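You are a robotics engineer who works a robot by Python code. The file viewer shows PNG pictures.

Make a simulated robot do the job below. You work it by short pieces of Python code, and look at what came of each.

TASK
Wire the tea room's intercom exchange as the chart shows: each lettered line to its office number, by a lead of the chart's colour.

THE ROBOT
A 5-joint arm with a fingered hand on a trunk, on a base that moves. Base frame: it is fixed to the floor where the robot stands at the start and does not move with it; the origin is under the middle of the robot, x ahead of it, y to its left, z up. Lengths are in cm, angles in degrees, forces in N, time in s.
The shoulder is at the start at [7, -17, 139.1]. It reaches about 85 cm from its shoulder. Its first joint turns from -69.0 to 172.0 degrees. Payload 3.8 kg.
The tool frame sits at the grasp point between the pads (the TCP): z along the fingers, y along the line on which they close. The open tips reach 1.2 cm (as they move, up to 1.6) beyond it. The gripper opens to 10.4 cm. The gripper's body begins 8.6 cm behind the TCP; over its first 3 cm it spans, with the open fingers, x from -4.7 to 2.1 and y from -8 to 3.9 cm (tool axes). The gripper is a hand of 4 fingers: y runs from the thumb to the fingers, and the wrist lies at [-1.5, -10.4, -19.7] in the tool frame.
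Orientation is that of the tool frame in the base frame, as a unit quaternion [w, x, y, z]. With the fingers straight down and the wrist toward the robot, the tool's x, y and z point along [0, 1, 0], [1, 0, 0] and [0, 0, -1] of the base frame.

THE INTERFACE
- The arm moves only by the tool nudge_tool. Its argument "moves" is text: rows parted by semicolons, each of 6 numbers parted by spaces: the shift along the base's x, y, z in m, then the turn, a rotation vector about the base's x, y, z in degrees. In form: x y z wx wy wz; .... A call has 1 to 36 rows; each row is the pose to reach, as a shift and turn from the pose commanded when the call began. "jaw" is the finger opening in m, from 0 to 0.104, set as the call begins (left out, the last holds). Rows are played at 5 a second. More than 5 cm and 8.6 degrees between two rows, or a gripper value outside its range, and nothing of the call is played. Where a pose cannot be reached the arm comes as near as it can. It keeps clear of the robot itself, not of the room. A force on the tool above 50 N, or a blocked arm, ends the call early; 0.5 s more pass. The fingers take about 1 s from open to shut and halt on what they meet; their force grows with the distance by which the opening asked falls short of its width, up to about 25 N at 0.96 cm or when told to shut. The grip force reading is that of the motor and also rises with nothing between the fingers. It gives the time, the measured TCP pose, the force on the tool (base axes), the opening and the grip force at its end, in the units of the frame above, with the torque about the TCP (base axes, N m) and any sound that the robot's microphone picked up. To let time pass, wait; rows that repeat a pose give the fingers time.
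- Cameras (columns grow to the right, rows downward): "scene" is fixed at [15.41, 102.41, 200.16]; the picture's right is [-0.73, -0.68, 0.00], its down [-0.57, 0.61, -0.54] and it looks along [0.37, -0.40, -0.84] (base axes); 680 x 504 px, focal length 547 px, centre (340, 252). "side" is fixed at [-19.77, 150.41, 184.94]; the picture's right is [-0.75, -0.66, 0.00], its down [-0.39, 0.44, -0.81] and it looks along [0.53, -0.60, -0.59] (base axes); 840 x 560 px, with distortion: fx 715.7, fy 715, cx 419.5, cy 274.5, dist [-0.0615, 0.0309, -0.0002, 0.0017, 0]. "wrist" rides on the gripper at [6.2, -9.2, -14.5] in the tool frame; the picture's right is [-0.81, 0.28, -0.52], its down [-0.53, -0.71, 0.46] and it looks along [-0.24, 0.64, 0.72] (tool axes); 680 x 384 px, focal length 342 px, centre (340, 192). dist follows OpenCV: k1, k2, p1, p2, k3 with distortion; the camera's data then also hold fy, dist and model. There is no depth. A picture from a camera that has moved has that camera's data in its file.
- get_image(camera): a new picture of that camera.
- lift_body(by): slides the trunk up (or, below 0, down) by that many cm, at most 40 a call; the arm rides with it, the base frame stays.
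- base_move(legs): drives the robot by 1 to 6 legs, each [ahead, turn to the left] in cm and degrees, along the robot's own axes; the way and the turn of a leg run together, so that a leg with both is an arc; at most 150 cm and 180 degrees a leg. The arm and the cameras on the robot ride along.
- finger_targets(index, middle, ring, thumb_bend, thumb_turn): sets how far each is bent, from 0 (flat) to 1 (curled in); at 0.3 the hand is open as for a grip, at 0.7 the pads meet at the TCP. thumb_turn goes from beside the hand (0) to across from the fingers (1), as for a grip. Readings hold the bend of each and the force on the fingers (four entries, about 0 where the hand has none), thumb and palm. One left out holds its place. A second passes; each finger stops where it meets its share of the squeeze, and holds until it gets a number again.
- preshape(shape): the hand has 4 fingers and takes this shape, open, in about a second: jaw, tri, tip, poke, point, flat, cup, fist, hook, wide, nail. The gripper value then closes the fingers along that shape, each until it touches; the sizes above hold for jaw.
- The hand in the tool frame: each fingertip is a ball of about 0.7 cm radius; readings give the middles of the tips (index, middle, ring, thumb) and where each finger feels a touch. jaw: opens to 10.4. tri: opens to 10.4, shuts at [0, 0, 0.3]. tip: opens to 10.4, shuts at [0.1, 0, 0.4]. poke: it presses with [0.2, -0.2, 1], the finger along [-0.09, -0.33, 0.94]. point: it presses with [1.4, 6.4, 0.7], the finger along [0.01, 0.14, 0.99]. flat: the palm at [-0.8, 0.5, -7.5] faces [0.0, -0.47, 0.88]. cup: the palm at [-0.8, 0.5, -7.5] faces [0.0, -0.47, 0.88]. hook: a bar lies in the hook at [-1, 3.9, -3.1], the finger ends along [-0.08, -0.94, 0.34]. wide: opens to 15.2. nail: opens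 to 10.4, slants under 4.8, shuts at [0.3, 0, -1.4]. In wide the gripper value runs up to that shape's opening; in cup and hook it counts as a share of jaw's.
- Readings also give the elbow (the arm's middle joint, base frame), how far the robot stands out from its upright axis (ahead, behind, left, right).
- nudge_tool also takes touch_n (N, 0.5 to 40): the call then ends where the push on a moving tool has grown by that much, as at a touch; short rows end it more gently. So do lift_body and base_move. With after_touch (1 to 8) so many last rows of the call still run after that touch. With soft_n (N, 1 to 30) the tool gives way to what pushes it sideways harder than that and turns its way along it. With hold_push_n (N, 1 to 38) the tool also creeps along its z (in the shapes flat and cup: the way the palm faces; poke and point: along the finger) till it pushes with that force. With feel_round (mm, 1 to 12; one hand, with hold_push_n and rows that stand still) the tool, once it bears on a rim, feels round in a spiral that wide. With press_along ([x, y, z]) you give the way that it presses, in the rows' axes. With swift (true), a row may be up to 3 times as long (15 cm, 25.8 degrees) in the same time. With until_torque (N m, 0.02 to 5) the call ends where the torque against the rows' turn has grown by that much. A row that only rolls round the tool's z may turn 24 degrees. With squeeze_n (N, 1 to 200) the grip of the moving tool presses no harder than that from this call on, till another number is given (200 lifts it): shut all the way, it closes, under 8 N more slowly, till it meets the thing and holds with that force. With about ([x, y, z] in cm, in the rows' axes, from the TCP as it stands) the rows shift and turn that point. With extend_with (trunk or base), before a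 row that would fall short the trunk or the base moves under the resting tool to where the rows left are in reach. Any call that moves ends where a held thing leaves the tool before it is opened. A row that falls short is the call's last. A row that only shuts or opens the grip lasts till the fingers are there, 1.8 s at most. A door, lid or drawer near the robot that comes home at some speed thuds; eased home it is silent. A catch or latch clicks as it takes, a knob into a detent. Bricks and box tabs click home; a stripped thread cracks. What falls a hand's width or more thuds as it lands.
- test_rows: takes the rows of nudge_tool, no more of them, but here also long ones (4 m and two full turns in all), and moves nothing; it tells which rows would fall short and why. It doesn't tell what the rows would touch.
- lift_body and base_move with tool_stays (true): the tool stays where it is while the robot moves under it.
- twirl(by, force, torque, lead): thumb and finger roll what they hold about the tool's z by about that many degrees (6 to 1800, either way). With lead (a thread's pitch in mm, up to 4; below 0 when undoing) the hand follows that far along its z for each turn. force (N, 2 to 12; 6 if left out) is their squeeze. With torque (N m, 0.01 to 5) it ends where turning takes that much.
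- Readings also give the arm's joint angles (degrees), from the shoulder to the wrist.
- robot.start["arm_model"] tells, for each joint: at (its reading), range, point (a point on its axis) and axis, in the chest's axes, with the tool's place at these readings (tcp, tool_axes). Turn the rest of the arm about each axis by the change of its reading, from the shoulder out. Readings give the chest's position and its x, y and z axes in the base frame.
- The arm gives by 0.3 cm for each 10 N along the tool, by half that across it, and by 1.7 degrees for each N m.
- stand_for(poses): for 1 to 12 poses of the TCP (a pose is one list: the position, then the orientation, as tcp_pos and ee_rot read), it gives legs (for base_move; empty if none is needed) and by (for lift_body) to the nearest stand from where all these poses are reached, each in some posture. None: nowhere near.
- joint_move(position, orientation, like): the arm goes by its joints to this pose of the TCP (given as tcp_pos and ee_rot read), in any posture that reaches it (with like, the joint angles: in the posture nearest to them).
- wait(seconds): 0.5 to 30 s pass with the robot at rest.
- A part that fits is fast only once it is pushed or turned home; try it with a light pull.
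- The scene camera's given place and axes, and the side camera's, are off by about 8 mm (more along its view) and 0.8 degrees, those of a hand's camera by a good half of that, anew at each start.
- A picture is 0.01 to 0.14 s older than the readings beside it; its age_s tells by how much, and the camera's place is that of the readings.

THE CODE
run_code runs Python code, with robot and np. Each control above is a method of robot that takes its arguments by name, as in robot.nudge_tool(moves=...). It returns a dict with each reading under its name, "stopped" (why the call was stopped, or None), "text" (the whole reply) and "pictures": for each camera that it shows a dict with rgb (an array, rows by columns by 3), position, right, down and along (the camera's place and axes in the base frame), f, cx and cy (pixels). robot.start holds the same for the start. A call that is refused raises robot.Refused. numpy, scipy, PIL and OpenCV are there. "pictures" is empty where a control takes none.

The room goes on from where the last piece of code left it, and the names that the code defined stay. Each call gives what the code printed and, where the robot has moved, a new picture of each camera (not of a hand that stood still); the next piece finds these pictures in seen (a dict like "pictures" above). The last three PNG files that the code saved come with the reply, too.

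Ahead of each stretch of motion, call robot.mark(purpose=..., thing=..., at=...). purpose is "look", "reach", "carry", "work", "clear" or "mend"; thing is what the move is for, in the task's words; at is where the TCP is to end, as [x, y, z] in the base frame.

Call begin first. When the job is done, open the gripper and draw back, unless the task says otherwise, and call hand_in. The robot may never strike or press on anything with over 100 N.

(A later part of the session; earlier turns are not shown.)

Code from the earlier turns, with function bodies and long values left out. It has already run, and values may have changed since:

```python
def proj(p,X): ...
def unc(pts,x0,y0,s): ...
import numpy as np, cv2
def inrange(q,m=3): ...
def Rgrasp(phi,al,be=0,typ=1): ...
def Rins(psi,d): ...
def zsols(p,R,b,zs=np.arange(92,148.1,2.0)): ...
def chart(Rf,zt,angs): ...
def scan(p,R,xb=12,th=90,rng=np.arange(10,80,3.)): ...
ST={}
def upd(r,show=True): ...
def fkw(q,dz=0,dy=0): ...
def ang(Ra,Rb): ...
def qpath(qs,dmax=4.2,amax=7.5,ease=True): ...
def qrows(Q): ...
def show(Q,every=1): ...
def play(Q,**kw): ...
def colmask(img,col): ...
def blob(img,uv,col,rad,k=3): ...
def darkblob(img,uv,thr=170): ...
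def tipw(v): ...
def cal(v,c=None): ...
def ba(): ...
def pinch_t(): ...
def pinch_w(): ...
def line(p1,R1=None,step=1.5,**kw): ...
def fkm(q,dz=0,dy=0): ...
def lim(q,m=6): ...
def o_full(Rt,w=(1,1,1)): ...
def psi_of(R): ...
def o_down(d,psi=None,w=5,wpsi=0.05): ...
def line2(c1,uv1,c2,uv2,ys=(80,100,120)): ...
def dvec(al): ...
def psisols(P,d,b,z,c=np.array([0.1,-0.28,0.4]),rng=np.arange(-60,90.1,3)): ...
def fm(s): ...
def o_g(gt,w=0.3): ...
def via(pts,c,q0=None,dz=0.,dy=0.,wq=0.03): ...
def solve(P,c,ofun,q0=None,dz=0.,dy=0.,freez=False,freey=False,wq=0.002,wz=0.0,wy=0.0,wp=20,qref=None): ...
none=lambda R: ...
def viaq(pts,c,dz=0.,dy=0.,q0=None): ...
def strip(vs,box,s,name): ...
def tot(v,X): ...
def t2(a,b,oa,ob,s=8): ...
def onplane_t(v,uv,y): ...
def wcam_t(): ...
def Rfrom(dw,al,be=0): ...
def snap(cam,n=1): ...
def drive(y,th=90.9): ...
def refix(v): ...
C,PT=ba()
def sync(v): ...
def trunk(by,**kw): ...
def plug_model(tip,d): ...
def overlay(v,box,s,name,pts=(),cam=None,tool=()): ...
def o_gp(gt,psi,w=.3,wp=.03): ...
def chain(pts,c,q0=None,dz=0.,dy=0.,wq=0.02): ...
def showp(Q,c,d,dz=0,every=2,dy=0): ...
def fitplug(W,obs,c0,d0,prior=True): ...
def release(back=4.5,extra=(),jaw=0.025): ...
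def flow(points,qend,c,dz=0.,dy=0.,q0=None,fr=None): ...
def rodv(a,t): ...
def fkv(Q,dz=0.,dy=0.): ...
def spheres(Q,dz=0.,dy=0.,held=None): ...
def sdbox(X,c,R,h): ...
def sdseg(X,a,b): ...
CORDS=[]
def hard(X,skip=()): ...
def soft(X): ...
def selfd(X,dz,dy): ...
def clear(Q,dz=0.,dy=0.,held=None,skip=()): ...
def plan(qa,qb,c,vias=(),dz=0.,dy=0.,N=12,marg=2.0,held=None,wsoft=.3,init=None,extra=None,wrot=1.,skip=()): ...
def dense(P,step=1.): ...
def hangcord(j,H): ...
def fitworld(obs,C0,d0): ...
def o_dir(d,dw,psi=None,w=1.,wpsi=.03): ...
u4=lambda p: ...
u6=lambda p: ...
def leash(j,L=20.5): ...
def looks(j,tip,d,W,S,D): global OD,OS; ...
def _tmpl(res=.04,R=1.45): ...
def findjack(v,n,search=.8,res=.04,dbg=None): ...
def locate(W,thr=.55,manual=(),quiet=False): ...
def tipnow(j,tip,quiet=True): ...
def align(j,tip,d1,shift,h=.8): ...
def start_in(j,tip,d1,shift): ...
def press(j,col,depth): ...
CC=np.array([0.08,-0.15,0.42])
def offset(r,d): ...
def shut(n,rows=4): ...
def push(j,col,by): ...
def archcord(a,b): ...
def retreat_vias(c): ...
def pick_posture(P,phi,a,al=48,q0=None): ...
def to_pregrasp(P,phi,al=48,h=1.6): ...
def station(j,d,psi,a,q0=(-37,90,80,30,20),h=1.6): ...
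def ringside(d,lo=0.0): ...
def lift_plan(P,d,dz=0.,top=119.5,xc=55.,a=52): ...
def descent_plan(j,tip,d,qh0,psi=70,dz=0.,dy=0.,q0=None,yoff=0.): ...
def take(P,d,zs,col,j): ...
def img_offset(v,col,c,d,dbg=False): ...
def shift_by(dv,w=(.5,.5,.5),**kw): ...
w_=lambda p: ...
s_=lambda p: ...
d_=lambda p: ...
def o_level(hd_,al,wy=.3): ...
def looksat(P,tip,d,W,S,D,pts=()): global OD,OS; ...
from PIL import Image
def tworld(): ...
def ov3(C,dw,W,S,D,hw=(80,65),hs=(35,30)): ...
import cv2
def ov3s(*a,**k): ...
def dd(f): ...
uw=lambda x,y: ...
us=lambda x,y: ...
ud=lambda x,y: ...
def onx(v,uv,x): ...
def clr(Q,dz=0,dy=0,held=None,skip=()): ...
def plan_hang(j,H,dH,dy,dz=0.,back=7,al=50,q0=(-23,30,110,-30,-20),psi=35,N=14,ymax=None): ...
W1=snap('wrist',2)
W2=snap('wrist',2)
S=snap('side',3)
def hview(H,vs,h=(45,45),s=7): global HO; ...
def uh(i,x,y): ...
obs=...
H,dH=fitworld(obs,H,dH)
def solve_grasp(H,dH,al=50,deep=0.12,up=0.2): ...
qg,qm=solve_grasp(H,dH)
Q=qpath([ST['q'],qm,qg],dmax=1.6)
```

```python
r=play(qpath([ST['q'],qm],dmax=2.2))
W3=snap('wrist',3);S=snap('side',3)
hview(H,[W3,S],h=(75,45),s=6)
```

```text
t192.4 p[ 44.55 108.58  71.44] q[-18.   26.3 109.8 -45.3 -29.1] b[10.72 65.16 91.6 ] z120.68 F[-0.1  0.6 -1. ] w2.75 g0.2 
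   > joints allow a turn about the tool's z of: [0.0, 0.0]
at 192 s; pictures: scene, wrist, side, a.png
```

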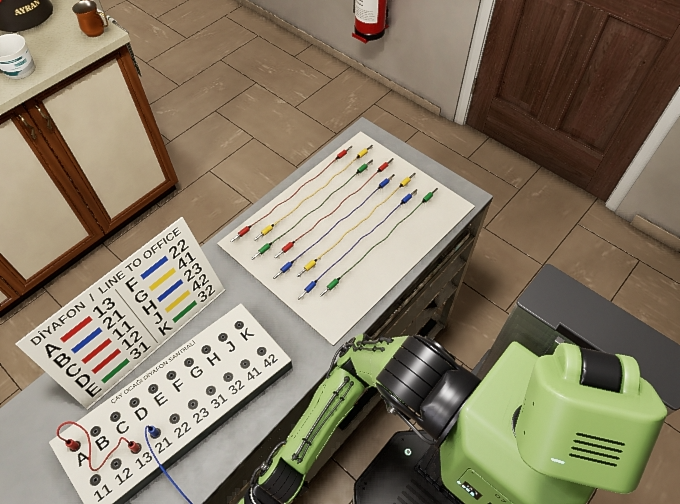

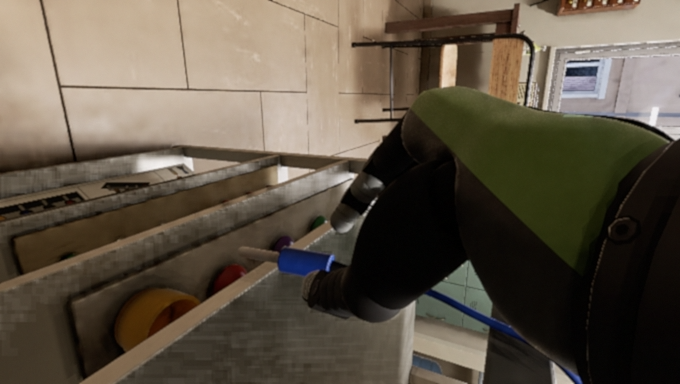

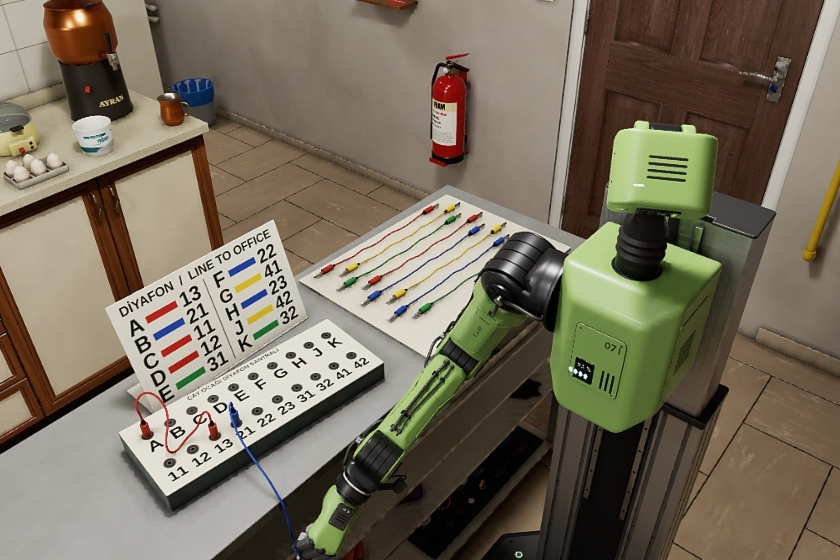

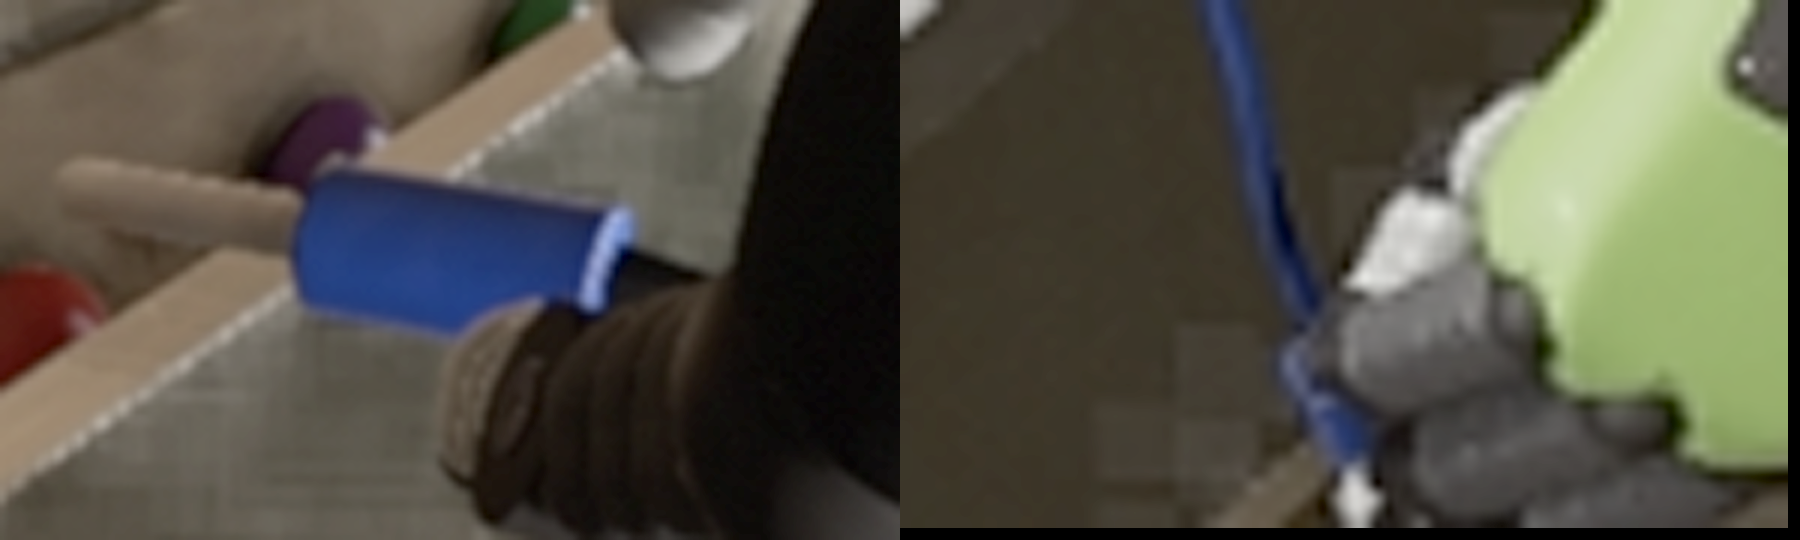

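```python
o3=[(W3,0.3,uh(0,84,189),0.4),(W3,2.85,uh(0,318,236),0.5),(W3,5.85,uh(0,611,279),0.5)]
Ha,dHa=fitworld(o3+obs[3:7],H,dH)
Hb,dHb=fitworld(o3+obs[3:],H,dH)
Hc,dHc=fitworld(o3+obs[7:],H,dH)
```

```text
centre [ 46.82 110.51  68.45] dir [-0.17 -0.4  -0.9 ] sd [0.11 0.22 0.13 0.07 0.06 0.3 ] res [ 0.4  1.4  1.6 -0.5 -2.9  1.6  0.2 -1.8 -0.7 -0.7  2.3 -0.5 -1.6 -1.1 -0.9  0.5 -0. ]
centre [ 46.1  109.17  69.28] dir [-0.07 -0.2  -0.98] sd [0.03 0.06 0.04 0.02 0.05 0.3 ] res [ 1.   1.6 -0.3  0.4 -1.5  4.6 -1.3 -3.  -1.2 -2.1  3.3 -1.7 -0.9 -1.8  0.1  2.5  0.7  0.9 -0.2  0.1 -0. ]
centre [ 45.99 109.12  69.35] dir [-0.06 -0.21 -0.97] sd [0.04 0.06 0.04 0.02 0.05 0.3 ] res [ 0.1  0.7  0.2 -1.3  0.2  1.5  1.2  2.7  1.5  0.7 -0.2  0.1 -0. ]
at 192 s; pictures: none, as the robot has not moved
```

```python
S2=obs[7][0]
tw=[W2['tp']+W2['tR']@t for t in np.array(W2['tips'])]
u=proj(cal(S2),np.array(tw));print(u)
overlay(S2,(290,500,360,560),16,'a.png',pts=np.array(tw+[Hc,Hc-1.5*dHc,Hc+1.5*dHc]))
```

```text
[[320.25 543.84]
 [336.96 515.92]
 [332.95 506.84]
 [325.33 523.21]]
at 192 s; pictures: a.png
```

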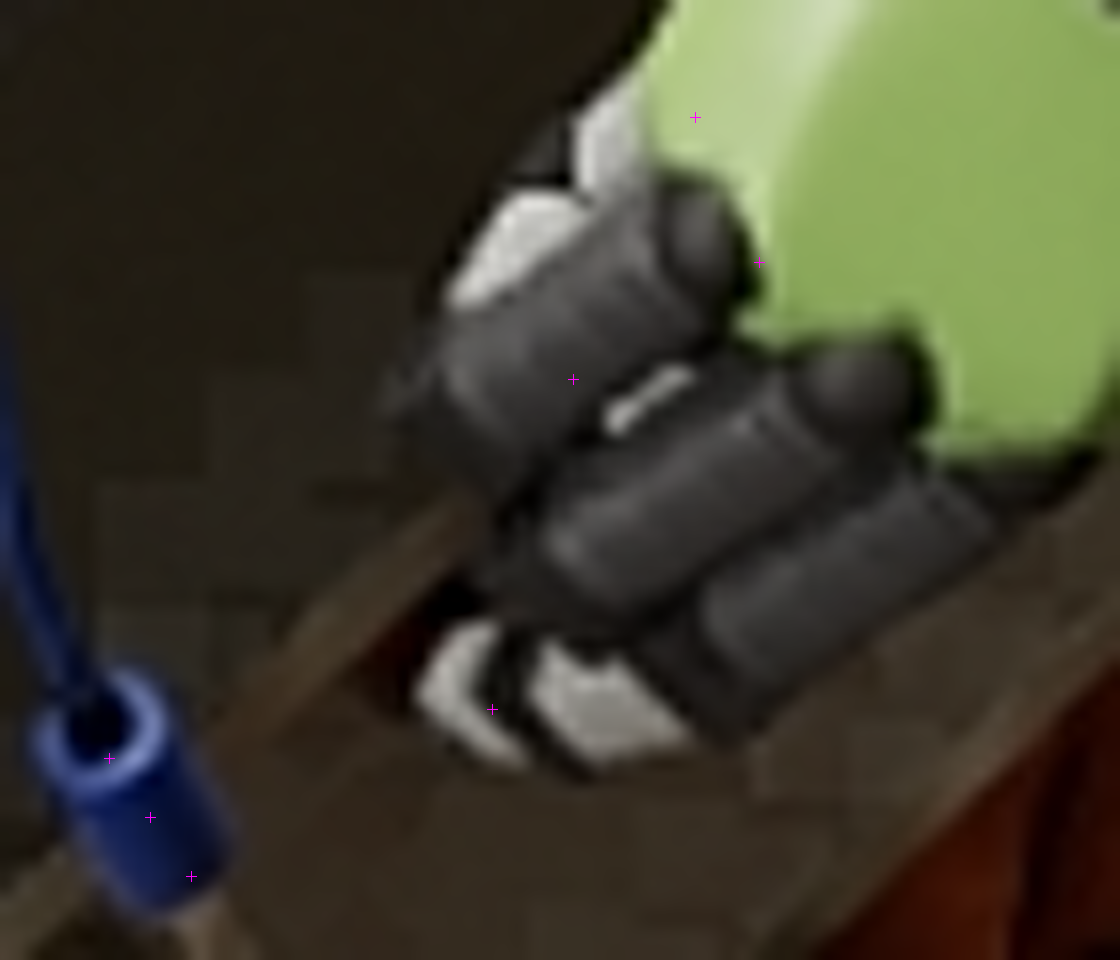

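```python
u_=lambda x,y: unc([(x,y)],290,500,16)[0]+[0.7,0.8]
Hc,dHc=fitworld(o3+[(S2,5.85,u_(100,735),0.4),(S2,2.85,u_(172,862),0.6),(S2,None,u_(222,950),0.6)],H,dH)
qg,qm=solve_grasp(Hc,dHc,al=49,deep=0.12,up=0.25)
r=play(qpath([ST['q'],qg],dmax=1.2))
r=shut(5.5,4)
d1=dvec(49);print(offset(r,d1),np.linalg.norm(ST['tips'][0]-ST['tips'][3]))
W=snap('wrist',2);S=snap('side',2);D=snap('scene',2)
tip=CC+4.6*d1
looksat(pinch_w(),tip,d1,W,S,D)
```

```text
centre [ 45.97 109.1   69.35] dir [-0.05 -0.2  -0.98] sd [0.03 0.04 0.03 0.02 0.05 0.3 ] res [ 0.6  0.8 -0.  -1.5 -0.4  1.1  0.2  1.5  0.7  0.2  1.1 -0.2  0.  -0. ]
[-13.9  25.1 105.2 -49.3 -28.4] psi 18 0.0 [0.75 0.   0.66] {'table': (1.4, 0, 4)} [-14.7  24.5 110.6 -53.9 -28.6]
t193.1 p[ 45.62 109.29  69.96] q[-14.1  25.2 105.5 -49.2 -28.1] b[10.72 65.16 91.6 ] z120.68 F[ 0.7 -0.8  1.1] w2.75 g0.1 
   > joints allow a turn about the tool's z of: [0.0, 0.0]
t194.9 p[ 45.65 109.26  69.98] q[-14.2  25.2 105.5 -49.2 -28.1] b[10.72 65.16 91.6 ] z120.67 F[0.5 0.2 0.2] w1.05 g3.0 
   > mean force: [-0.07, 0.06, 0.14]
   > touch: [[0.03, 0.52, 0.51], -, -, [-0.1, -0.93, 0.36]]
   > joints allow a turn about the tool's z of: [0.0, 0.0]
0.24369802808092983 2.601249699663606
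at 195 s; pictures: scene, wrist, side, a.png
```

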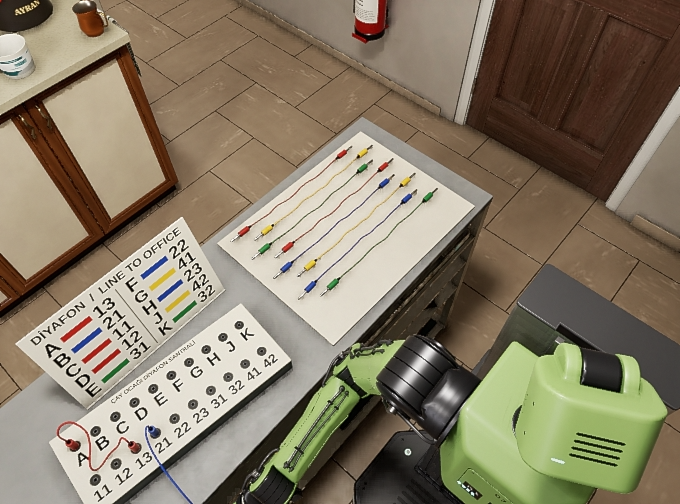

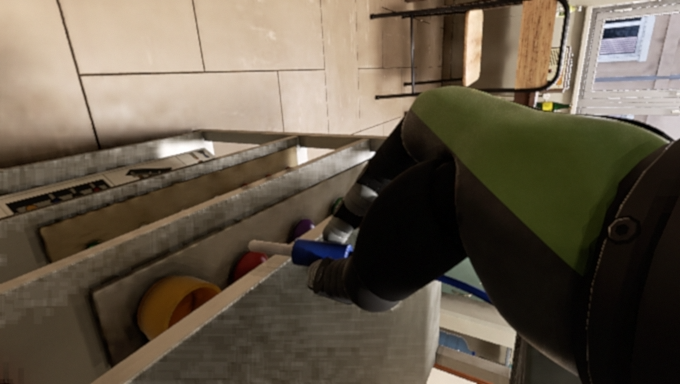

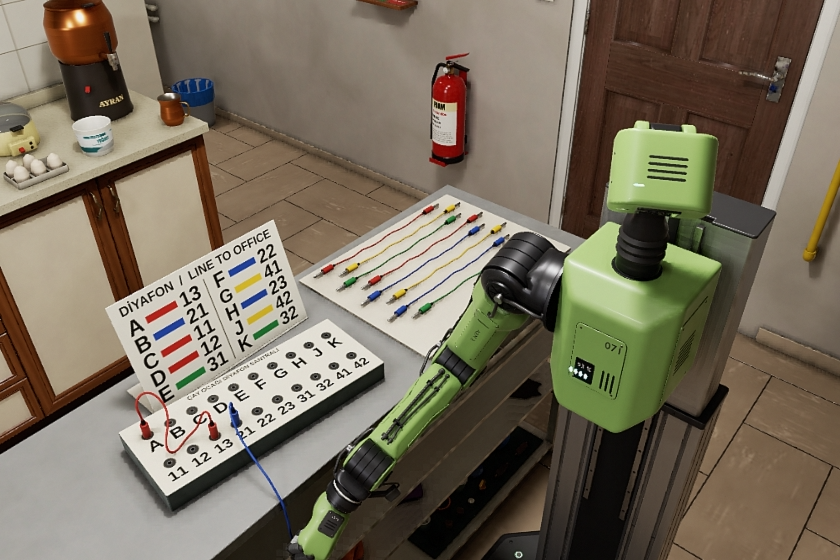

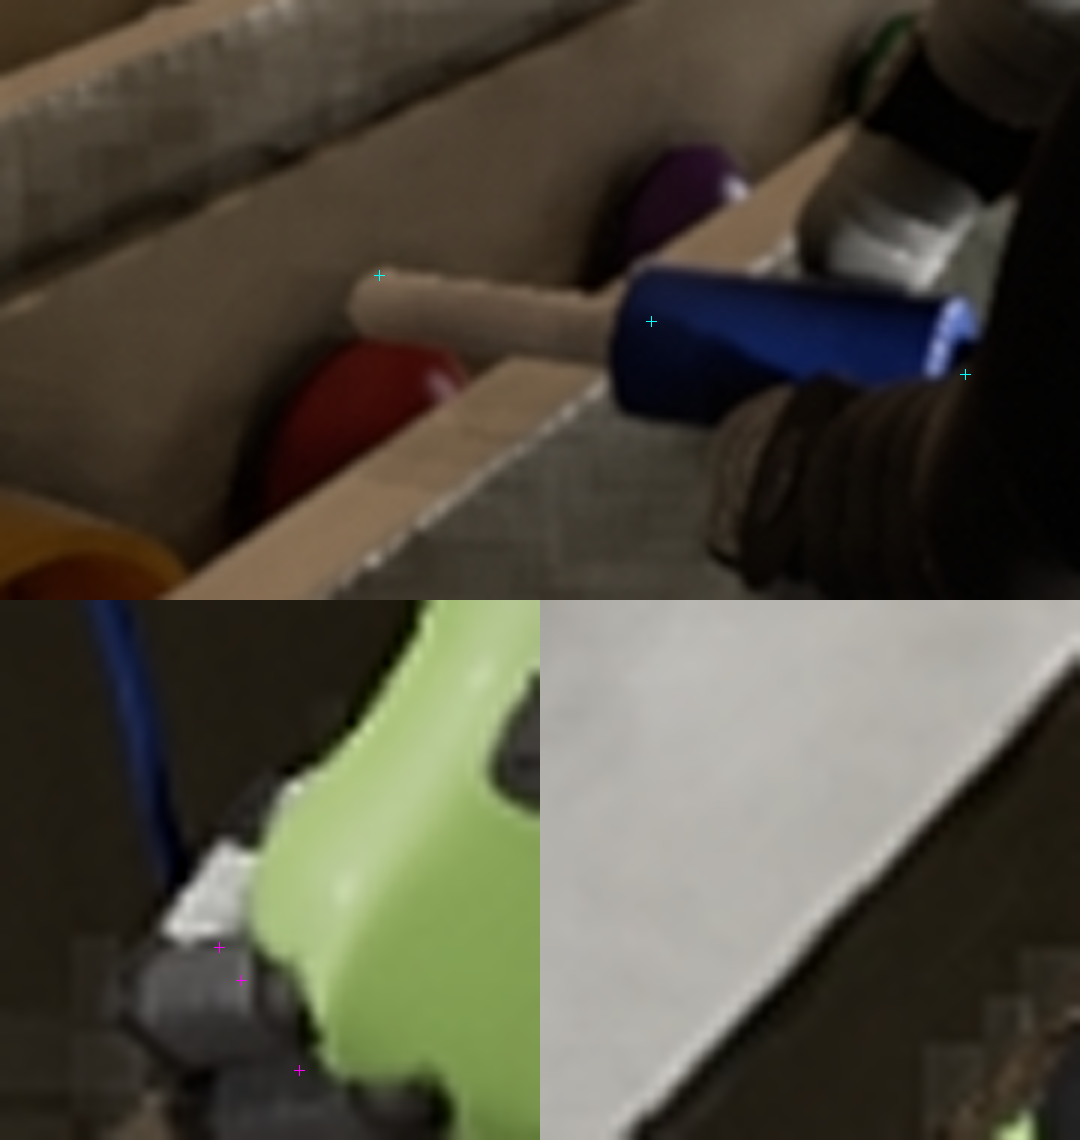

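```python
from scipy.optimize import least_squares
def fit_in_hand(W,obs,al0=50,ysd=0.05,yawsd=1.5):
    """obs: (s,uv,sigma) in the wrist picture; the plug is taken as centred between the tips"""
    ct=(np.array(W['tips'])[0]+np.array(W['tips'])[3])/2
    cam=wcam_t()
    def un(x):
        al,yaw,s,off,y=x
        d=np.array([np.sin(np.radians(al)),np.tan(np.radians(yaw)),np.cos(np.radians(al))]);d/=np.linalg.norm(d)
        n=np.array([-d[2],0,d[0]])
        return ct+off*n+[0,y,0]+(4.35+s)*d,d
    def res(x):
        t,d=un(x);o=[]
        for s,uv,sg in obs:
            if s is None:
                a,b=proj(cam,np.array([t,t-5*d]));e=(b-a)/np.linalg.norm(b-a);o.append(((uv-a)[0]*e[1]-(uv-a)[1]*e[0])/sg)
            else: o+=list((proj(cam,(t-s*d)[None])[0]-uv)/sg)
        return np.r_[o,x[4]/ysd,x[1]/yawsd]
    s=least_squares(res,[al0,0,0,0,0]);t,d=un(s.x)
    print('alpha %.1f yaw %.1f along %.2f offset %.2f y %.2f'%tuple(s.x),'ct',ct,'res',np.round(s.fun,1))
    return t,d
tip,d1=fit_in_hand(W,[(0.3,uw(384,306),0.4),(None,uw(580,327),0.4),(2.85,uw(634,338),0.8),(5.85,uw(950,372),1.0)])
def plan_carry(j,k,tip,d1,side,q0=(-33,91,60,50,15),psi=None,zt=100,N=14):
    qh,_,_,c=solve(PT[k]+[0,0,1.9],tip,o_down(d1,psi,2,0.01),q0=q0)
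    print('hover',np.round(qh,1),'psi %.0f'%psi_of(fkm(qh)[1]),round(c,2),clr([qh],held=tip),'home',clr([qh],dz=-4.8))
    P0=pinch_w();J=PT[j]
    ls=leash(j,20.5)
    vias=[(2,P0+[-1.2,0,5],(.6,.3,.2)),(5,[47,J[1]+side*3,91],(.3,.3,.2)),(9,[J[0]-1,J[1]+side*4,zt],(.2,.4,.4)),(12,PT[k]+[0,0,9],(.6,.6,.3))]
    K=plan(ST['q'],qh,CC,vias=vias,N=N,held=tip,extra=ls,marg=2.2,wsoft=0.8)
    Q=qpath(K,dmax=3.2);print(len(Q),clr(Q[2:],held=tip))
    return Q,qh
Q,qh=plan_carry('21','B',tip,d1,+0.5,zt=102)
showp(Q,CC,d1)
```

```text
alpha 47.6 yaw -2.2 along 0.42 offset -0.05 y -0.01 ct [ 0.04 -0.25  0.37] res [ 0.4 -0.4  0.6 -0.4 -0.7 -0.2  0.1 -0.3 -1.5]
hover [-32.1  91.7  59.4  47.6  22. ] psi 67 0.0 {'soft': (0.1, 0, 0)} home {'panel': (2.3, 0, 4), 'soft': (-0.1, 0, 9)}
25 {'table': (2.7, 2, 4), 'panel': (1.9, 14, 2), 'chart': (2.3, 17, 4), '13': (0.9, 11, 5), 'A': (0.7, 14, 0), 'soft': (-1.2, 11, 6)}
[-17  27 109 -47 -24] pinch [ 45.5 109.   71.1] pin [-0.04 -0.17 -0.99] g [0.65 0.09 0.75] psi 23
[-24  38 120 -41  -7] pinch [ 44.4 108.8  77.3] pin [-0.16 -0.   -0.99] g [ 0.64 -0.12  0.76] psi 39
[-27  53 124 -35  10] pinch [ 44.4 110.6  83.2] pin [-0.23  0.08 -0.97] g [ 0.62 -0.24  0.75] psi 52
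[-26  67 120 -23  22] pinch [ 46.1 114.6  87.7] pin [-0.27  0.12 -0.96] g [ 0.62 -0.31  0.72] psi 62
[-24  76 109  -8  28] pinch [ 50.6 117.9  90. ] pin [-0.27  0.13 -0.95] g [ 0.64 -0.32  0.7 ] psi 67
[-26  81  97   3  30] pinch [ 56.9 118.7  90.1] pin [-0.22  0.1  -0.97] g [ 0.67 -0.27  0.7 ] psi 65
[-28  85  88   9  29] pinch [ 63.1 118.2  89.9] pin [-0.12  0.06 -0.99] g [ 0.7  -0.17  0.69] psi 59
[-32  88  81  12  27] pinch [ 69.2 116.5  89. ] pin [ 0. -0. -1.] g [ 0.74 -0.03  0.67] psi 50
[-36  91  73  16  24] pinch [ 75.1 114.5  88.9] pin [ 0.13 -0.07 -0.99] g [0.76 0.11 0.64] psi 42
[-38  94  62  25  24] pinch [ 80.4 113.3  91.6] pin [ 0.19 -0.1  -0.98] g [0.76 0.17 0.62] psi 40
[-38  97  52  42  30] pinch [ 80.6 112.4  94.7] pin [ 0.07 -0.12 -0.99] g [0.7  0.09 0.71] psi 48
[-36  98  51  55  30] pinch [ 76.6 112.8  96.7] pin [-0.01 -0.11 -0.99] g [0.66 0.   0.75] psi 62
[-32  92  59  48  22] pinch [ 73.6 113.9  93.8] pin [ 0.  0. -1.] g [ 0.74 -0.04  0.67] psi 67
[-32  92  59  48  22] pinch [ 73.6 113.9  93.8] pin [ 0.  0. -1.] g [ 0.74 -0.04  0.67] psi 67
at 195 s; pictures: none, as the robot has not moved
```

```python
def plan_carry(j,k,tip,d1,way,q0=(-33,91,60,50,15),psi=None,N=14,dy=0.,dz=0.,marg=2.2,wsoft=0.8,L=21):
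    qh,_,_,c=solve(PT[k]+[0,0,1.9],tip,o_down(d1,psi,2,0.01),q0=q0,dy=dy,dz=dz)
    print('hover',np.round(qh,1),'psi %.0f'%psi_of(fkm(qh)[1]),round(c,2),clr([qh],dz,dy,held=tip),'home',clr([qh],dz-4.8,dy))
    P0=pinch_w();Ph=fkm(qh,dz,dy)[0]+fkm(qh,dz,dy)[1]@CC
    Pw=np.array([P0]+list(way)+[Ph],float)
    s=np.r_[0,np.cumsum(np.linalg.norm(np.diff(Pw,axis=0),axis=1))];s/=s[-1]
    t=np.linspace(0,1,N+1);Pk=np.array([np.interp(t,s,Pw[:,i]) for i in range(3)]).T
    init=[ST['q'].copy()]
    for i in range(1,N):
        qr=ST['q']+(qh-ST['q'])*min(1,t[i]*1.3)
        q,_,_,_=solve(Pk[i],CC,o_down(d1,None,0.15),q0=qr,qref=qr,wq=0.05,dy=dy,dz=dz);init.append(q)
    init.append(qh)
    vias=[(i,Pk[i],(.45,.45,.45)) for i in range(1,N)]
    K=plan(ST['q'],qh,CC,vias=vias,N=N,held=tip,extra=leash(j,L),marg=marg,wsoft=wsoft,init=init,dy=dy,dz=dz)
    Q=qpath(K,dmax=3.4);print(len(Q),clr(Q[2:],dz,dy,held=tip))
    return Q,qh
Q,qh=plan_carry('21','B',tip,d1,[(44.3,108.5,77),(45.5,107.5,89),(52,107,98),(62,107,103),(71,111.5,102.5),(73.7,113.6,98)])
showp(Q,CC,d1)
```

```text
hover [-32.1  91.7  59.4  47.6  22. ] psi 67 0.0 {'soft': (0.1, 0, 0)} home {'panel': (2.3, 0, 4), 'soft': (-0.1, 0, 9)}
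27 {'table': (2.1, 4, 5), 'soft': (0.1, 24, 0)}
[-16  27 108 -47 -24] pinch [ 45.5 109.   70.6] pin [-0.05 -0.17 -0.98] g [0.65 0.09 0.76] psi 22
[-24  35 115 -36  -7] pinch [ 44.3 108.5  74.6] pin [-0.2   0.   -0.98] g [ 0.61 -0.14  0.78] psi 40
[-31  49 118 -24  10] pinch [ 43.6 108.4  78.5] pin [-0.33  0.06 -0.94] g [ 0.53 -0.28  0.8 ] psi 58
[-35  64 115  -7  27] pinch [ 43.4 109.2  81.3] pin [-0.46 -0.01 -0.89] g [ 0.44 -0.37  0.82] psi 79
[-36  75 109  10  37] pinch [ 43.2 109.8  83.8] pin [-0.54 -0.11 -0.83] g [ 0.35 -0.43  0.83] psi 98
[-36  82 102  28  43] pinch [ 43.9 109.5  86.1] pin [-0.58 -0.24 -0.78] g [ 0.26 -0.48  0.84] psi 116
[-36  87  93  45  48] pinch [ 45.6 108.9  89.1] pin [-0.59 -0.35 -0.73] g [ 0.2  -0.52  0.83] psi 131
[-34  92  84  63  52] pinch [ 48.4 107.9  93. ] pin [-0.56 -0.45 -0.69] g [ 0.16 -0.55  0.82] psi 143
[-32  95  73  79  53] pinch [ 52.7 107.2  97.7] pin [-0.52 -0.49 -0.7 ] g [ 0.18 -0.55  0.81] psi 148
[-30  97  61  88  51] pinch [ 58.4 107.3 101.1] pin [-0.48 -0.44 -0.76] g [ 0.26 -0.51  0.82] psi 140
[-29  98  52  87  45] pinch [ 64.7 108.7 102.6] pin [-0.4  -0.3  -0.87] g [ 0.4  -0.4   0.82] psi 119
[-30  97  49  77  38] pinch [ 69.7 111.2 101.6] pin [-0.27 -0.14 -0.95] g [ 0.56 -0.27  0.79] psi 95
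[-31  95  53  61  29] pinch [ 73.  113.1  97.6] pin [-0.11 -0.03 -0.99] g [ 0.68 -0.13  0.72] psi 76
[-32  92  59  48  22] pinch [ 73.6 113.9  93.8] pin [ 0.  0. -1.] g [ 0.74 -0.04  0.67] psi 67
[-32  92  59  48  22] pinch [ 73.6 113.9  93.8] pin [ 0.  0. -1.] g [ 0.74 -0.04  0.67] psi 67
at 195 s; pictures: none, as the robot has not moved
```

```python
Q,qh=plan_carry('21','B',tip,d1,[(44.3,108,77),(45.5,105.5,89),(52,103,98),(62,102.5,102),(70.5,107.5,102.5),(73.6,113,98.5)])
showp(Q,CC,d1,every=3)
c_=clr(Q[2:],held=tip)
if min(v[0] for k,v in c_.items() if k!='soft')>1.5:
    robot.mark(purpose='carry',thing='blue plug to jack B',at=[float(x) for x in fkm(qh)[0]])
    r=play(Q);print(offset(r,d1))
    W=snap('wrist',2);S=snap('side',2);D=snap('scene',2)
    V=locate(W)
    looks('B',tip,d1,W,S,D)
```

```text
hover [-32.1  91.7  59.4  47.6  22. ] psi 67 0.0 {'soft': (0.1, 0, 0)} home {'panel': (2.3, 0, 4), 'soft': (-0.1, 0, 9)}
29 {'table': (2.1, 5, 5), 'soft': (0.1, 26, 0)}
[-16  26 108 -47 -24] pinch [ 45.5 109.   70.5] pin [-0.05 -0.17 -0.98] g [0.64 0.09 0.76] psi 22
[-28  41 117 -31   2] pinch [ 44.1 107.9  76. ] pin [-0.28  0.04 -0.96] g [ 0.55 -0.22  0.8 ] psi 48
[-36  63 116  -9  28] pinch [ 42.9 108.5  80.8] pin [-0.48 -0.02 -0.87] g [ 0.4  -0.37  0.84] psi 79
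[-38  78 106  18  43] pinch [ 43.1 108.7  83.9] pin [-0.6  -0.2  -0.78] g [ 0.25 -0.45  0.86] psi 110
[-38  86  95  44  50] pinch [ 44.7 107.2  87.7] pin [-0.62 -0.39 -0.68] g [ 0.12 -0.52  0.85] psi 137
[-37  92  81  71  54] pinch [ 48.4 104.9  93. ] pin [-0.57 -0.55 -0.61] g [ 0.05 -0.58  0.81] psi 156
[-34  95  64  94  53] pinch [ 55.6 103.   99.2] pin [-0.51 -0.57 -0.64] g [ 0.11 -0.6   0.8 ] psi 159
[-32  97  47  97  46] pinch [ 64.9 104.6 102.1] pin [-0.44 -0.38 -0.81] g [ 0.32 -0.45  0.83] psi 131
[-31  96  46  79  36] pinch [ 71.3 109.7 100.6] pin [-0.26 -0.14 -0.95] g [ 0.56 -0.25  0.79] psi 93
[-32  93  57  52  24] pinch [ 73.7 113.6  95. ] pin [-0.03 -0.01 -1.  ] g [ 0.72 -0.07  0.69] psi 70
[-32  92  59  48  22] pinch [ 73.6 113.9  93.8] pin [ 0.  0. -1.] g [ 0.74 -0.04  0.67] psi 67
t201.5 p[ 73.37 113.69  94.01] q[-32.4  91.8  59.5  47.2  22. ] b[10.72 65.16 91.6 ] z120.79 F[-0.3  1.1 -1. ] w1.01 g5.8 
   > touch: [[0.04, 0.48, 0.46], -, -, [-0.04, -0.82, 0.39]]
   > joints allow a turn about the tool's z of: [0.0, 0.0]
0.22039329252347956
B 0.69 [-0.02 -0.12]; C 0.62 [-0.03 -0.07]; D 0.74 [ 0.   -0.07]; 
shift [ 0.03  0.04  0.04  0.   -0.   -0.09] res [ 0.3  0.  -0.5  0.4  0.2 -0.3]
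at 202 s; pictures: scene, wrist, side, a.png
```

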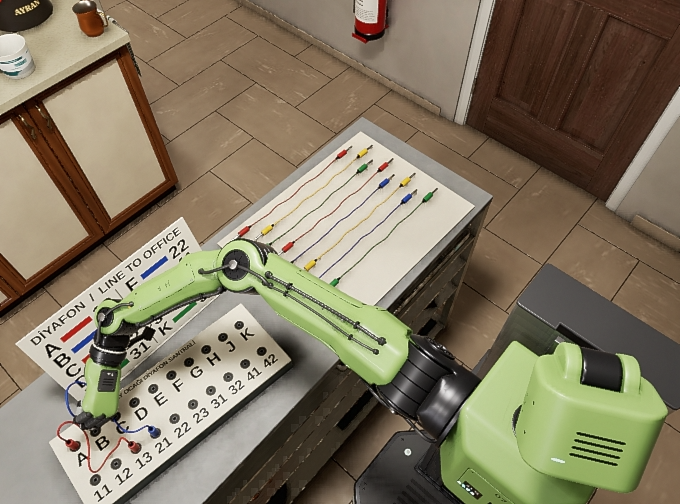

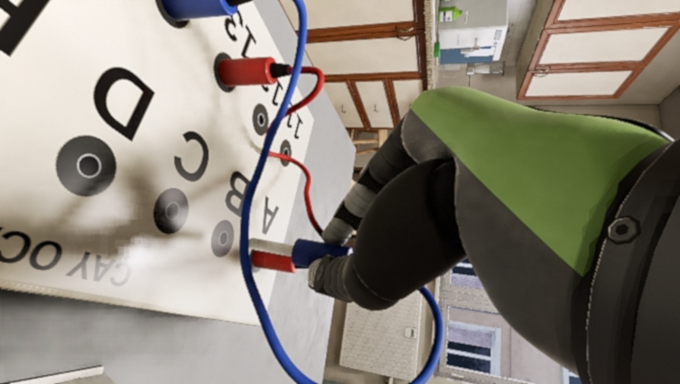

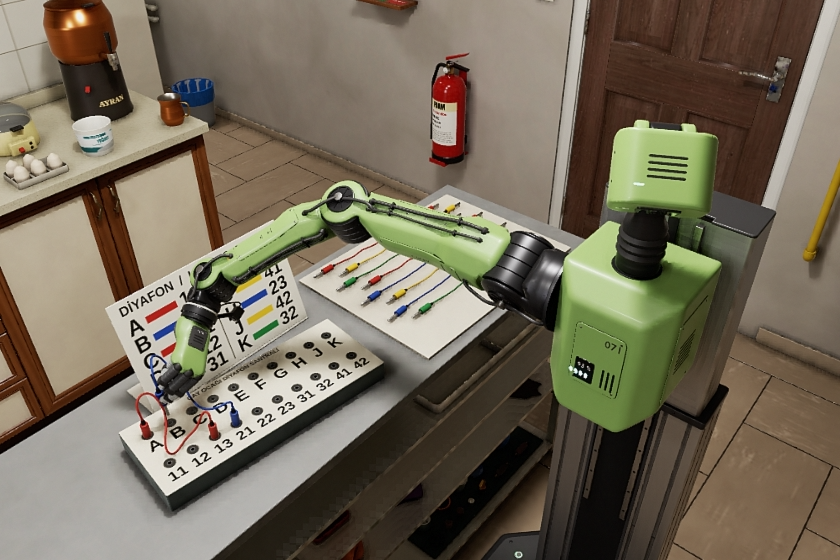

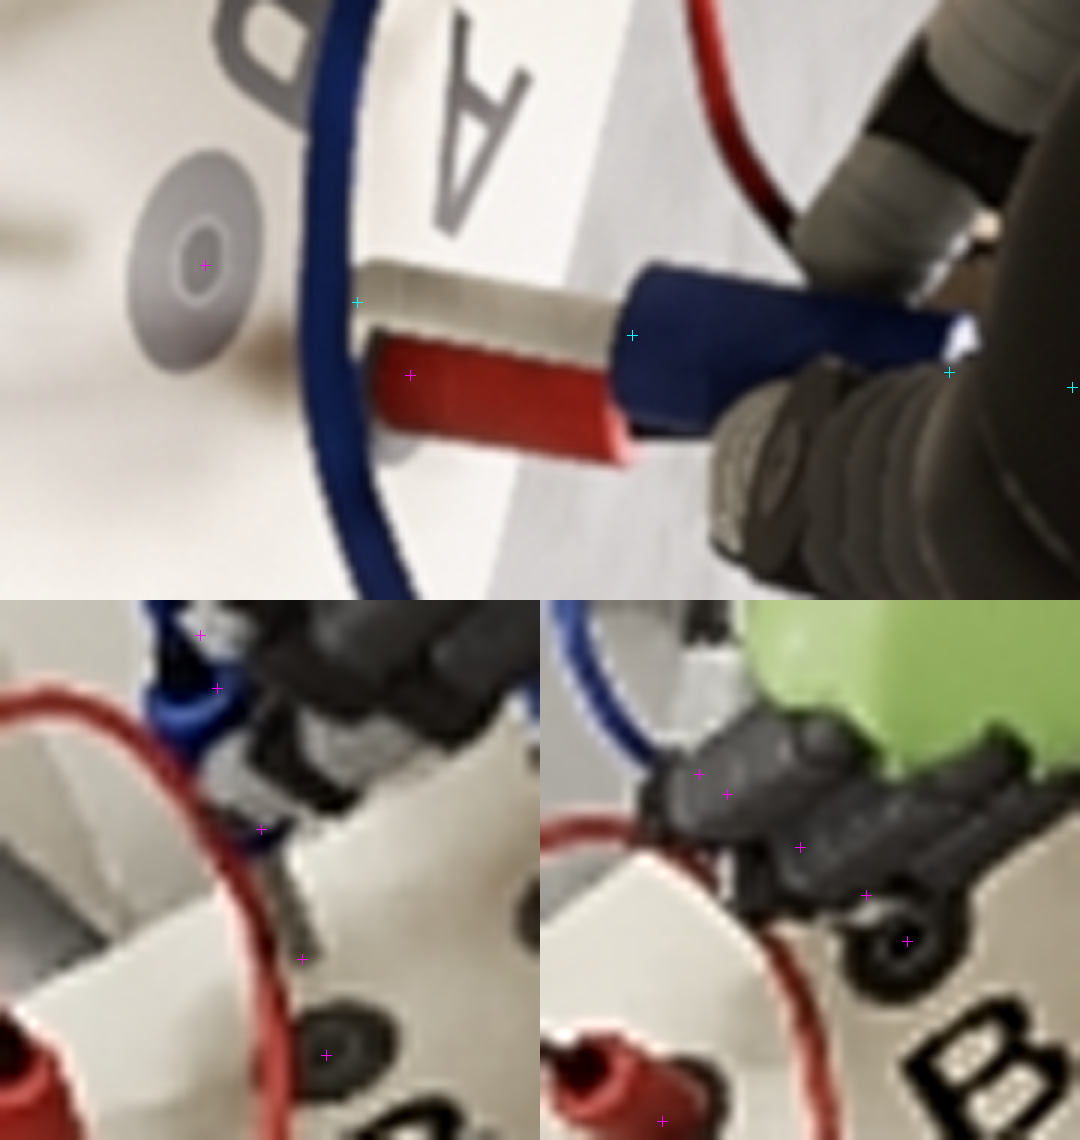

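```python
obs=[(V,0.3,uw(381,296),0.5),(V,None,uw(580,327),0.4),(V,2.85,uw(634,338),0.8),(V,5.85,uw(966,378),1.2),
     (S,0.15,us(304,953),0.6),(S,None,us(275,872),0.6),(S,5.85,us(198,697),0.6)]
tip,d1=fitplug(V,obs,tip-4.35*d1,d1)
print(ST['R']@d1, V['tp']+V['tR']@tip-PT['B'])
fit_in_hand(W,[(o[1],o[2],o[3]) for o in obs[:4]])
```

```text
tip [ 3.69 -0.46  3.41] d [ 0.78 -0.05  0.62] alpha 51.5 yaw -2.8 len 4.32 off [-0.08  0.03  0.1 ] res [ 0.2  0.4 -0.2  0.3 -0.7 -1.5  0.6  0.3 -0.9 -0.1 -0.1 -0.6  0.6  0.5  0.1  0.5 -0. ]
[-0.02 -0.07 -1.  ] [ 0.17 -0.28  1.92]
alpha 50.7 yaw -2.2 along 0.32 offset -0.06 y -0.02 ct [ 0.07 -0.32  0.36] res [ 0.3  0.2 -0.2  0.4 -0.6 -1.1  0.8 -0.4 -1.5]
at 202 s; pictures: none, as the robot has not moved
```

```python
def enter(j,tip,d1,shift,depth=0.8):
    ps=psi_of(ST['R']);qs=[ST['q']]
    for h in (0.8,0.0,-depth):
        q,_,_,c=solve(PT[j]-shift[:3]+[0,0,h],tip,o_down(d1,ps,2,0.01),q0=qs[-1]);qs.append(q)
    print('enter',np.round(qs[-1],1),round(c,3),'psi %.0f'%psi_of(fkm(q)[1]))
    r=play(qpath(qs,dmax=0.8,amax=3,ease=False),touch_n=3)
    e=ST['p']+ST['R']@tip+shift[:3]-PT[j];print('tip rel. jack',e,'offset %.2f'%offset(r,d1))
    return -e[2],r
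robot.mark(purpose='work',thing='blue plug into jack B',at=[float(x) for x in ST['p']-[0,0,4.8]])
sh=V['shift'].copy()
depth,r=enter('B',tip,d1,sh)
W=snap('wrist',2);S=snap('side',2);D=snap('scene',2)
V=locate(W)
looks('B',tip,d1,W,S,D)
```

```text
enter [-29.6  85.8  62.4  41.   16.4] 0.0 psi 64
t203.0 p[ 73.36 113.54  91.48] q[-29.5  85.6  62.3  41.1  16.4] b[10.72 65.16 91.6 ] z120.76 F[ 1.   0.4 -1.7] w1.01 g5.3 
   > touch: [[0.01, 0.53, 0.54], -, -, [-0.1, -0.93, 0.45]]
   > joints allow a turn about the tool's z of: [0.0, 0.0]
tip rel. jack [ 0.01  0.05 -0.65] offset 0.43
C 0.80 [-0.15  0.01]; D 0.63 [-0.12  0.03]; 12 0.64 [-0.2   0.09]; 
shift [ 0.13 -0.   -0.02 -0.02 -0.09 -0.13] res [ 0.2  0.5 -0.  -0.4 -0.3  0.2]
at 203 s; pictures: scene, wrist, side, a.png
```

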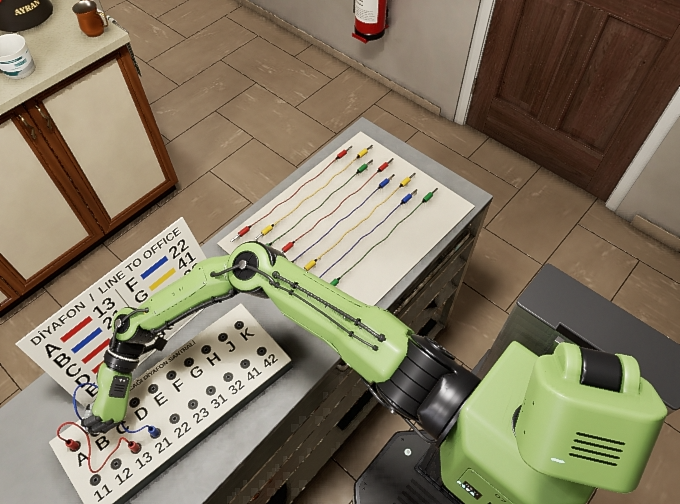

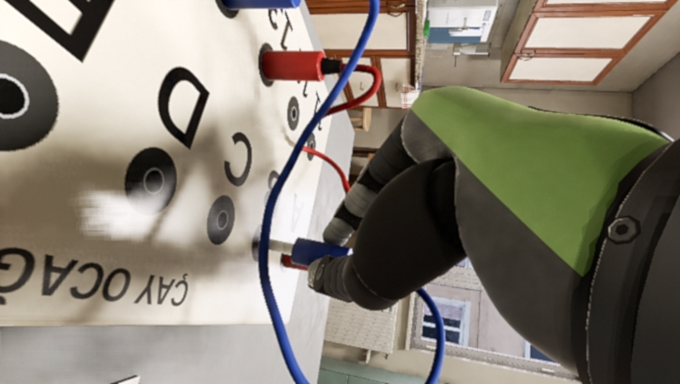

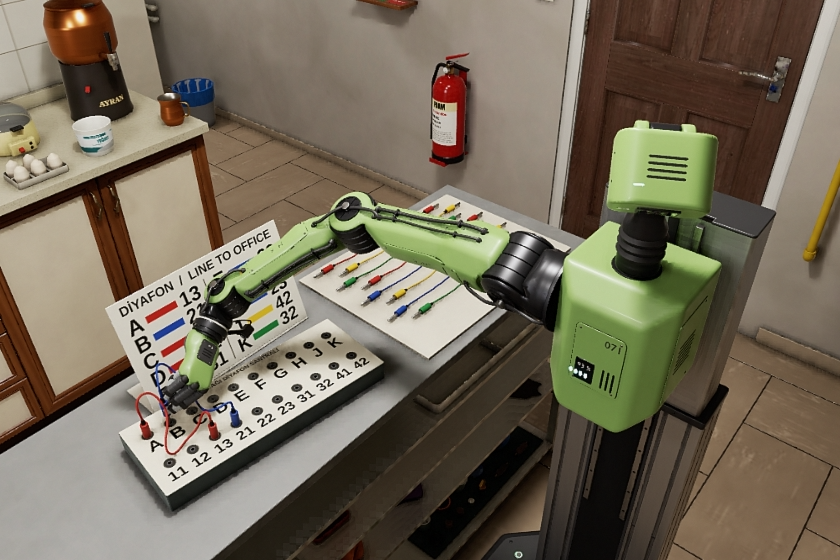

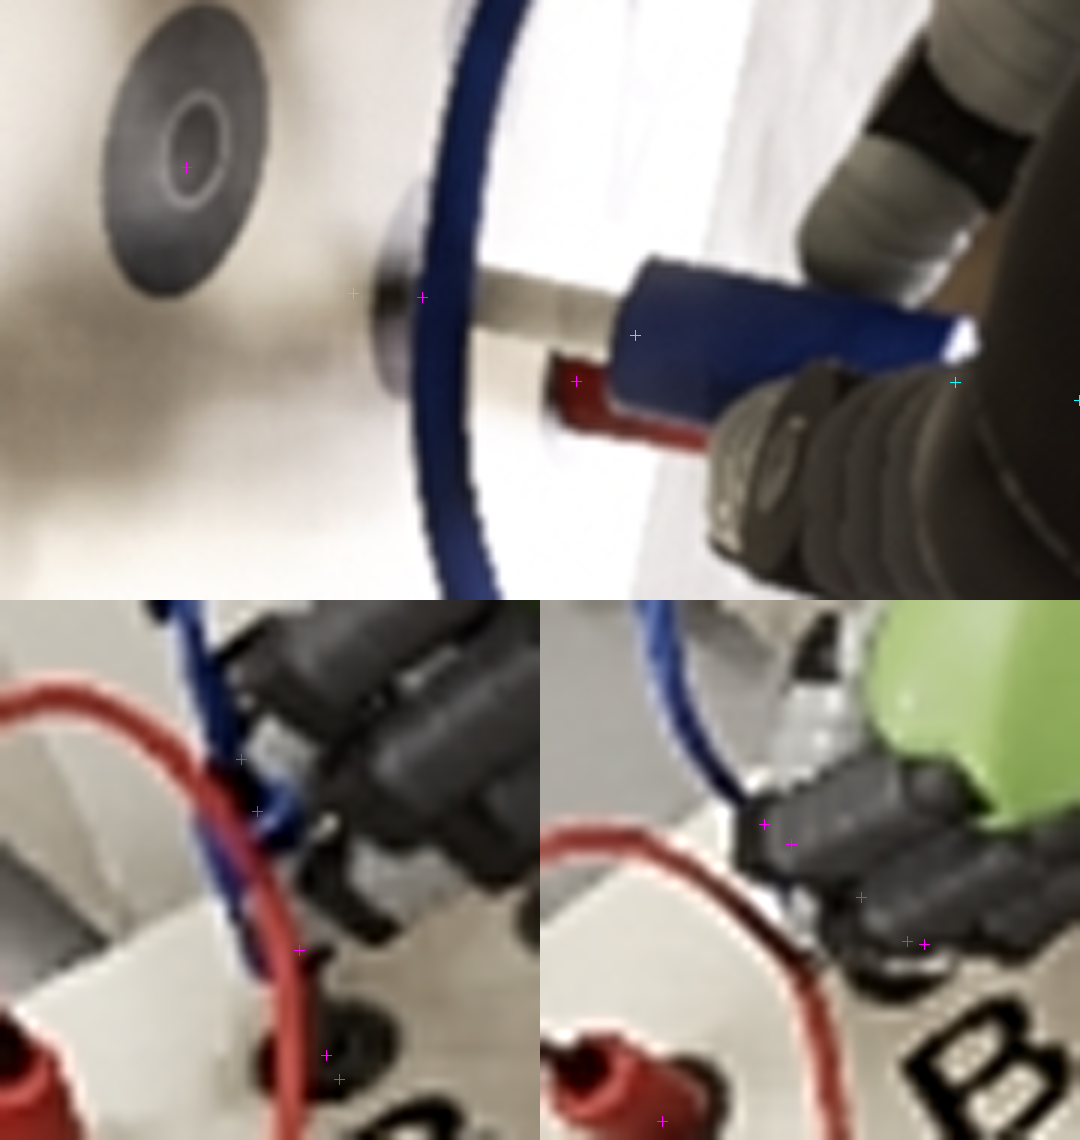

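```python
def down(j,d1,by,fwd=0.,step=0.5,**kw):
    """arm moves the pinch down along the jack's axis, and a little forward"""
    P=ST['p']+ST['R']@CC;ps=psi_of(ST['R']);hz=np.array([np.cos(np.radians(ps)),np.sin(np.radians(ps)),0])
    p0,R0=fkm(ST['q']);P=p0+R0@CC;g=R0.T@np.array([0,0,-1.])
    n=max(1,int(np.ceil(abs(by)/step)));qs=[];q=ST['q']
    for i in range(1,n+1):
        q,_,_,c=solve(P+hz*fwd*min(1,1.5*i/n)-[0,0,by*i/n],CC,o_down(g,ps,2,0.01),q0=q);qs.append(q)
    assert c<0.5,c
    return play(qs,**kw)
r=down('B',d1,0.8,0.22,touch_n=7)
print(offset(r,d1))
W=snap('wrist',2);S=snap('side',2);D=snap('scene',2)
V=locate(W);print(V['tp']+V['tR']@pinch_t()-PT['B'])
looks('B',tip,d1,W,S,D)
```

```text
t203.8 p[ 73.45 113.66  90.94] q[-29.   84.8  63.8  37.4  16.6] b[10.72 65.15 91.6 ] z120.53 F[-2.2 -2.4  5.3] w1.02 g5.6 
   > touch: [[0.03, 0.61, 0.57], -, -, [-0.22, -0.8, 0.44]]
   > joints allow a turn about the tool's z of: [0.0, 0.0]
0.48918384954987565
C 0.73 [-0.1  -0.31]; D 0.61 [-0.07 -0.21]; 12 0.57 [ 0.   -0.29]; 
shift [ 0.09  0.08  0.11 -0.05 -0.08 -0.05] res [ 0.3  0.7 -0.  -0.3 -0.3 -0.1]
[0.21 0.   3.61]
at 204 s; pictures: scene, wrist, side, a.png
```

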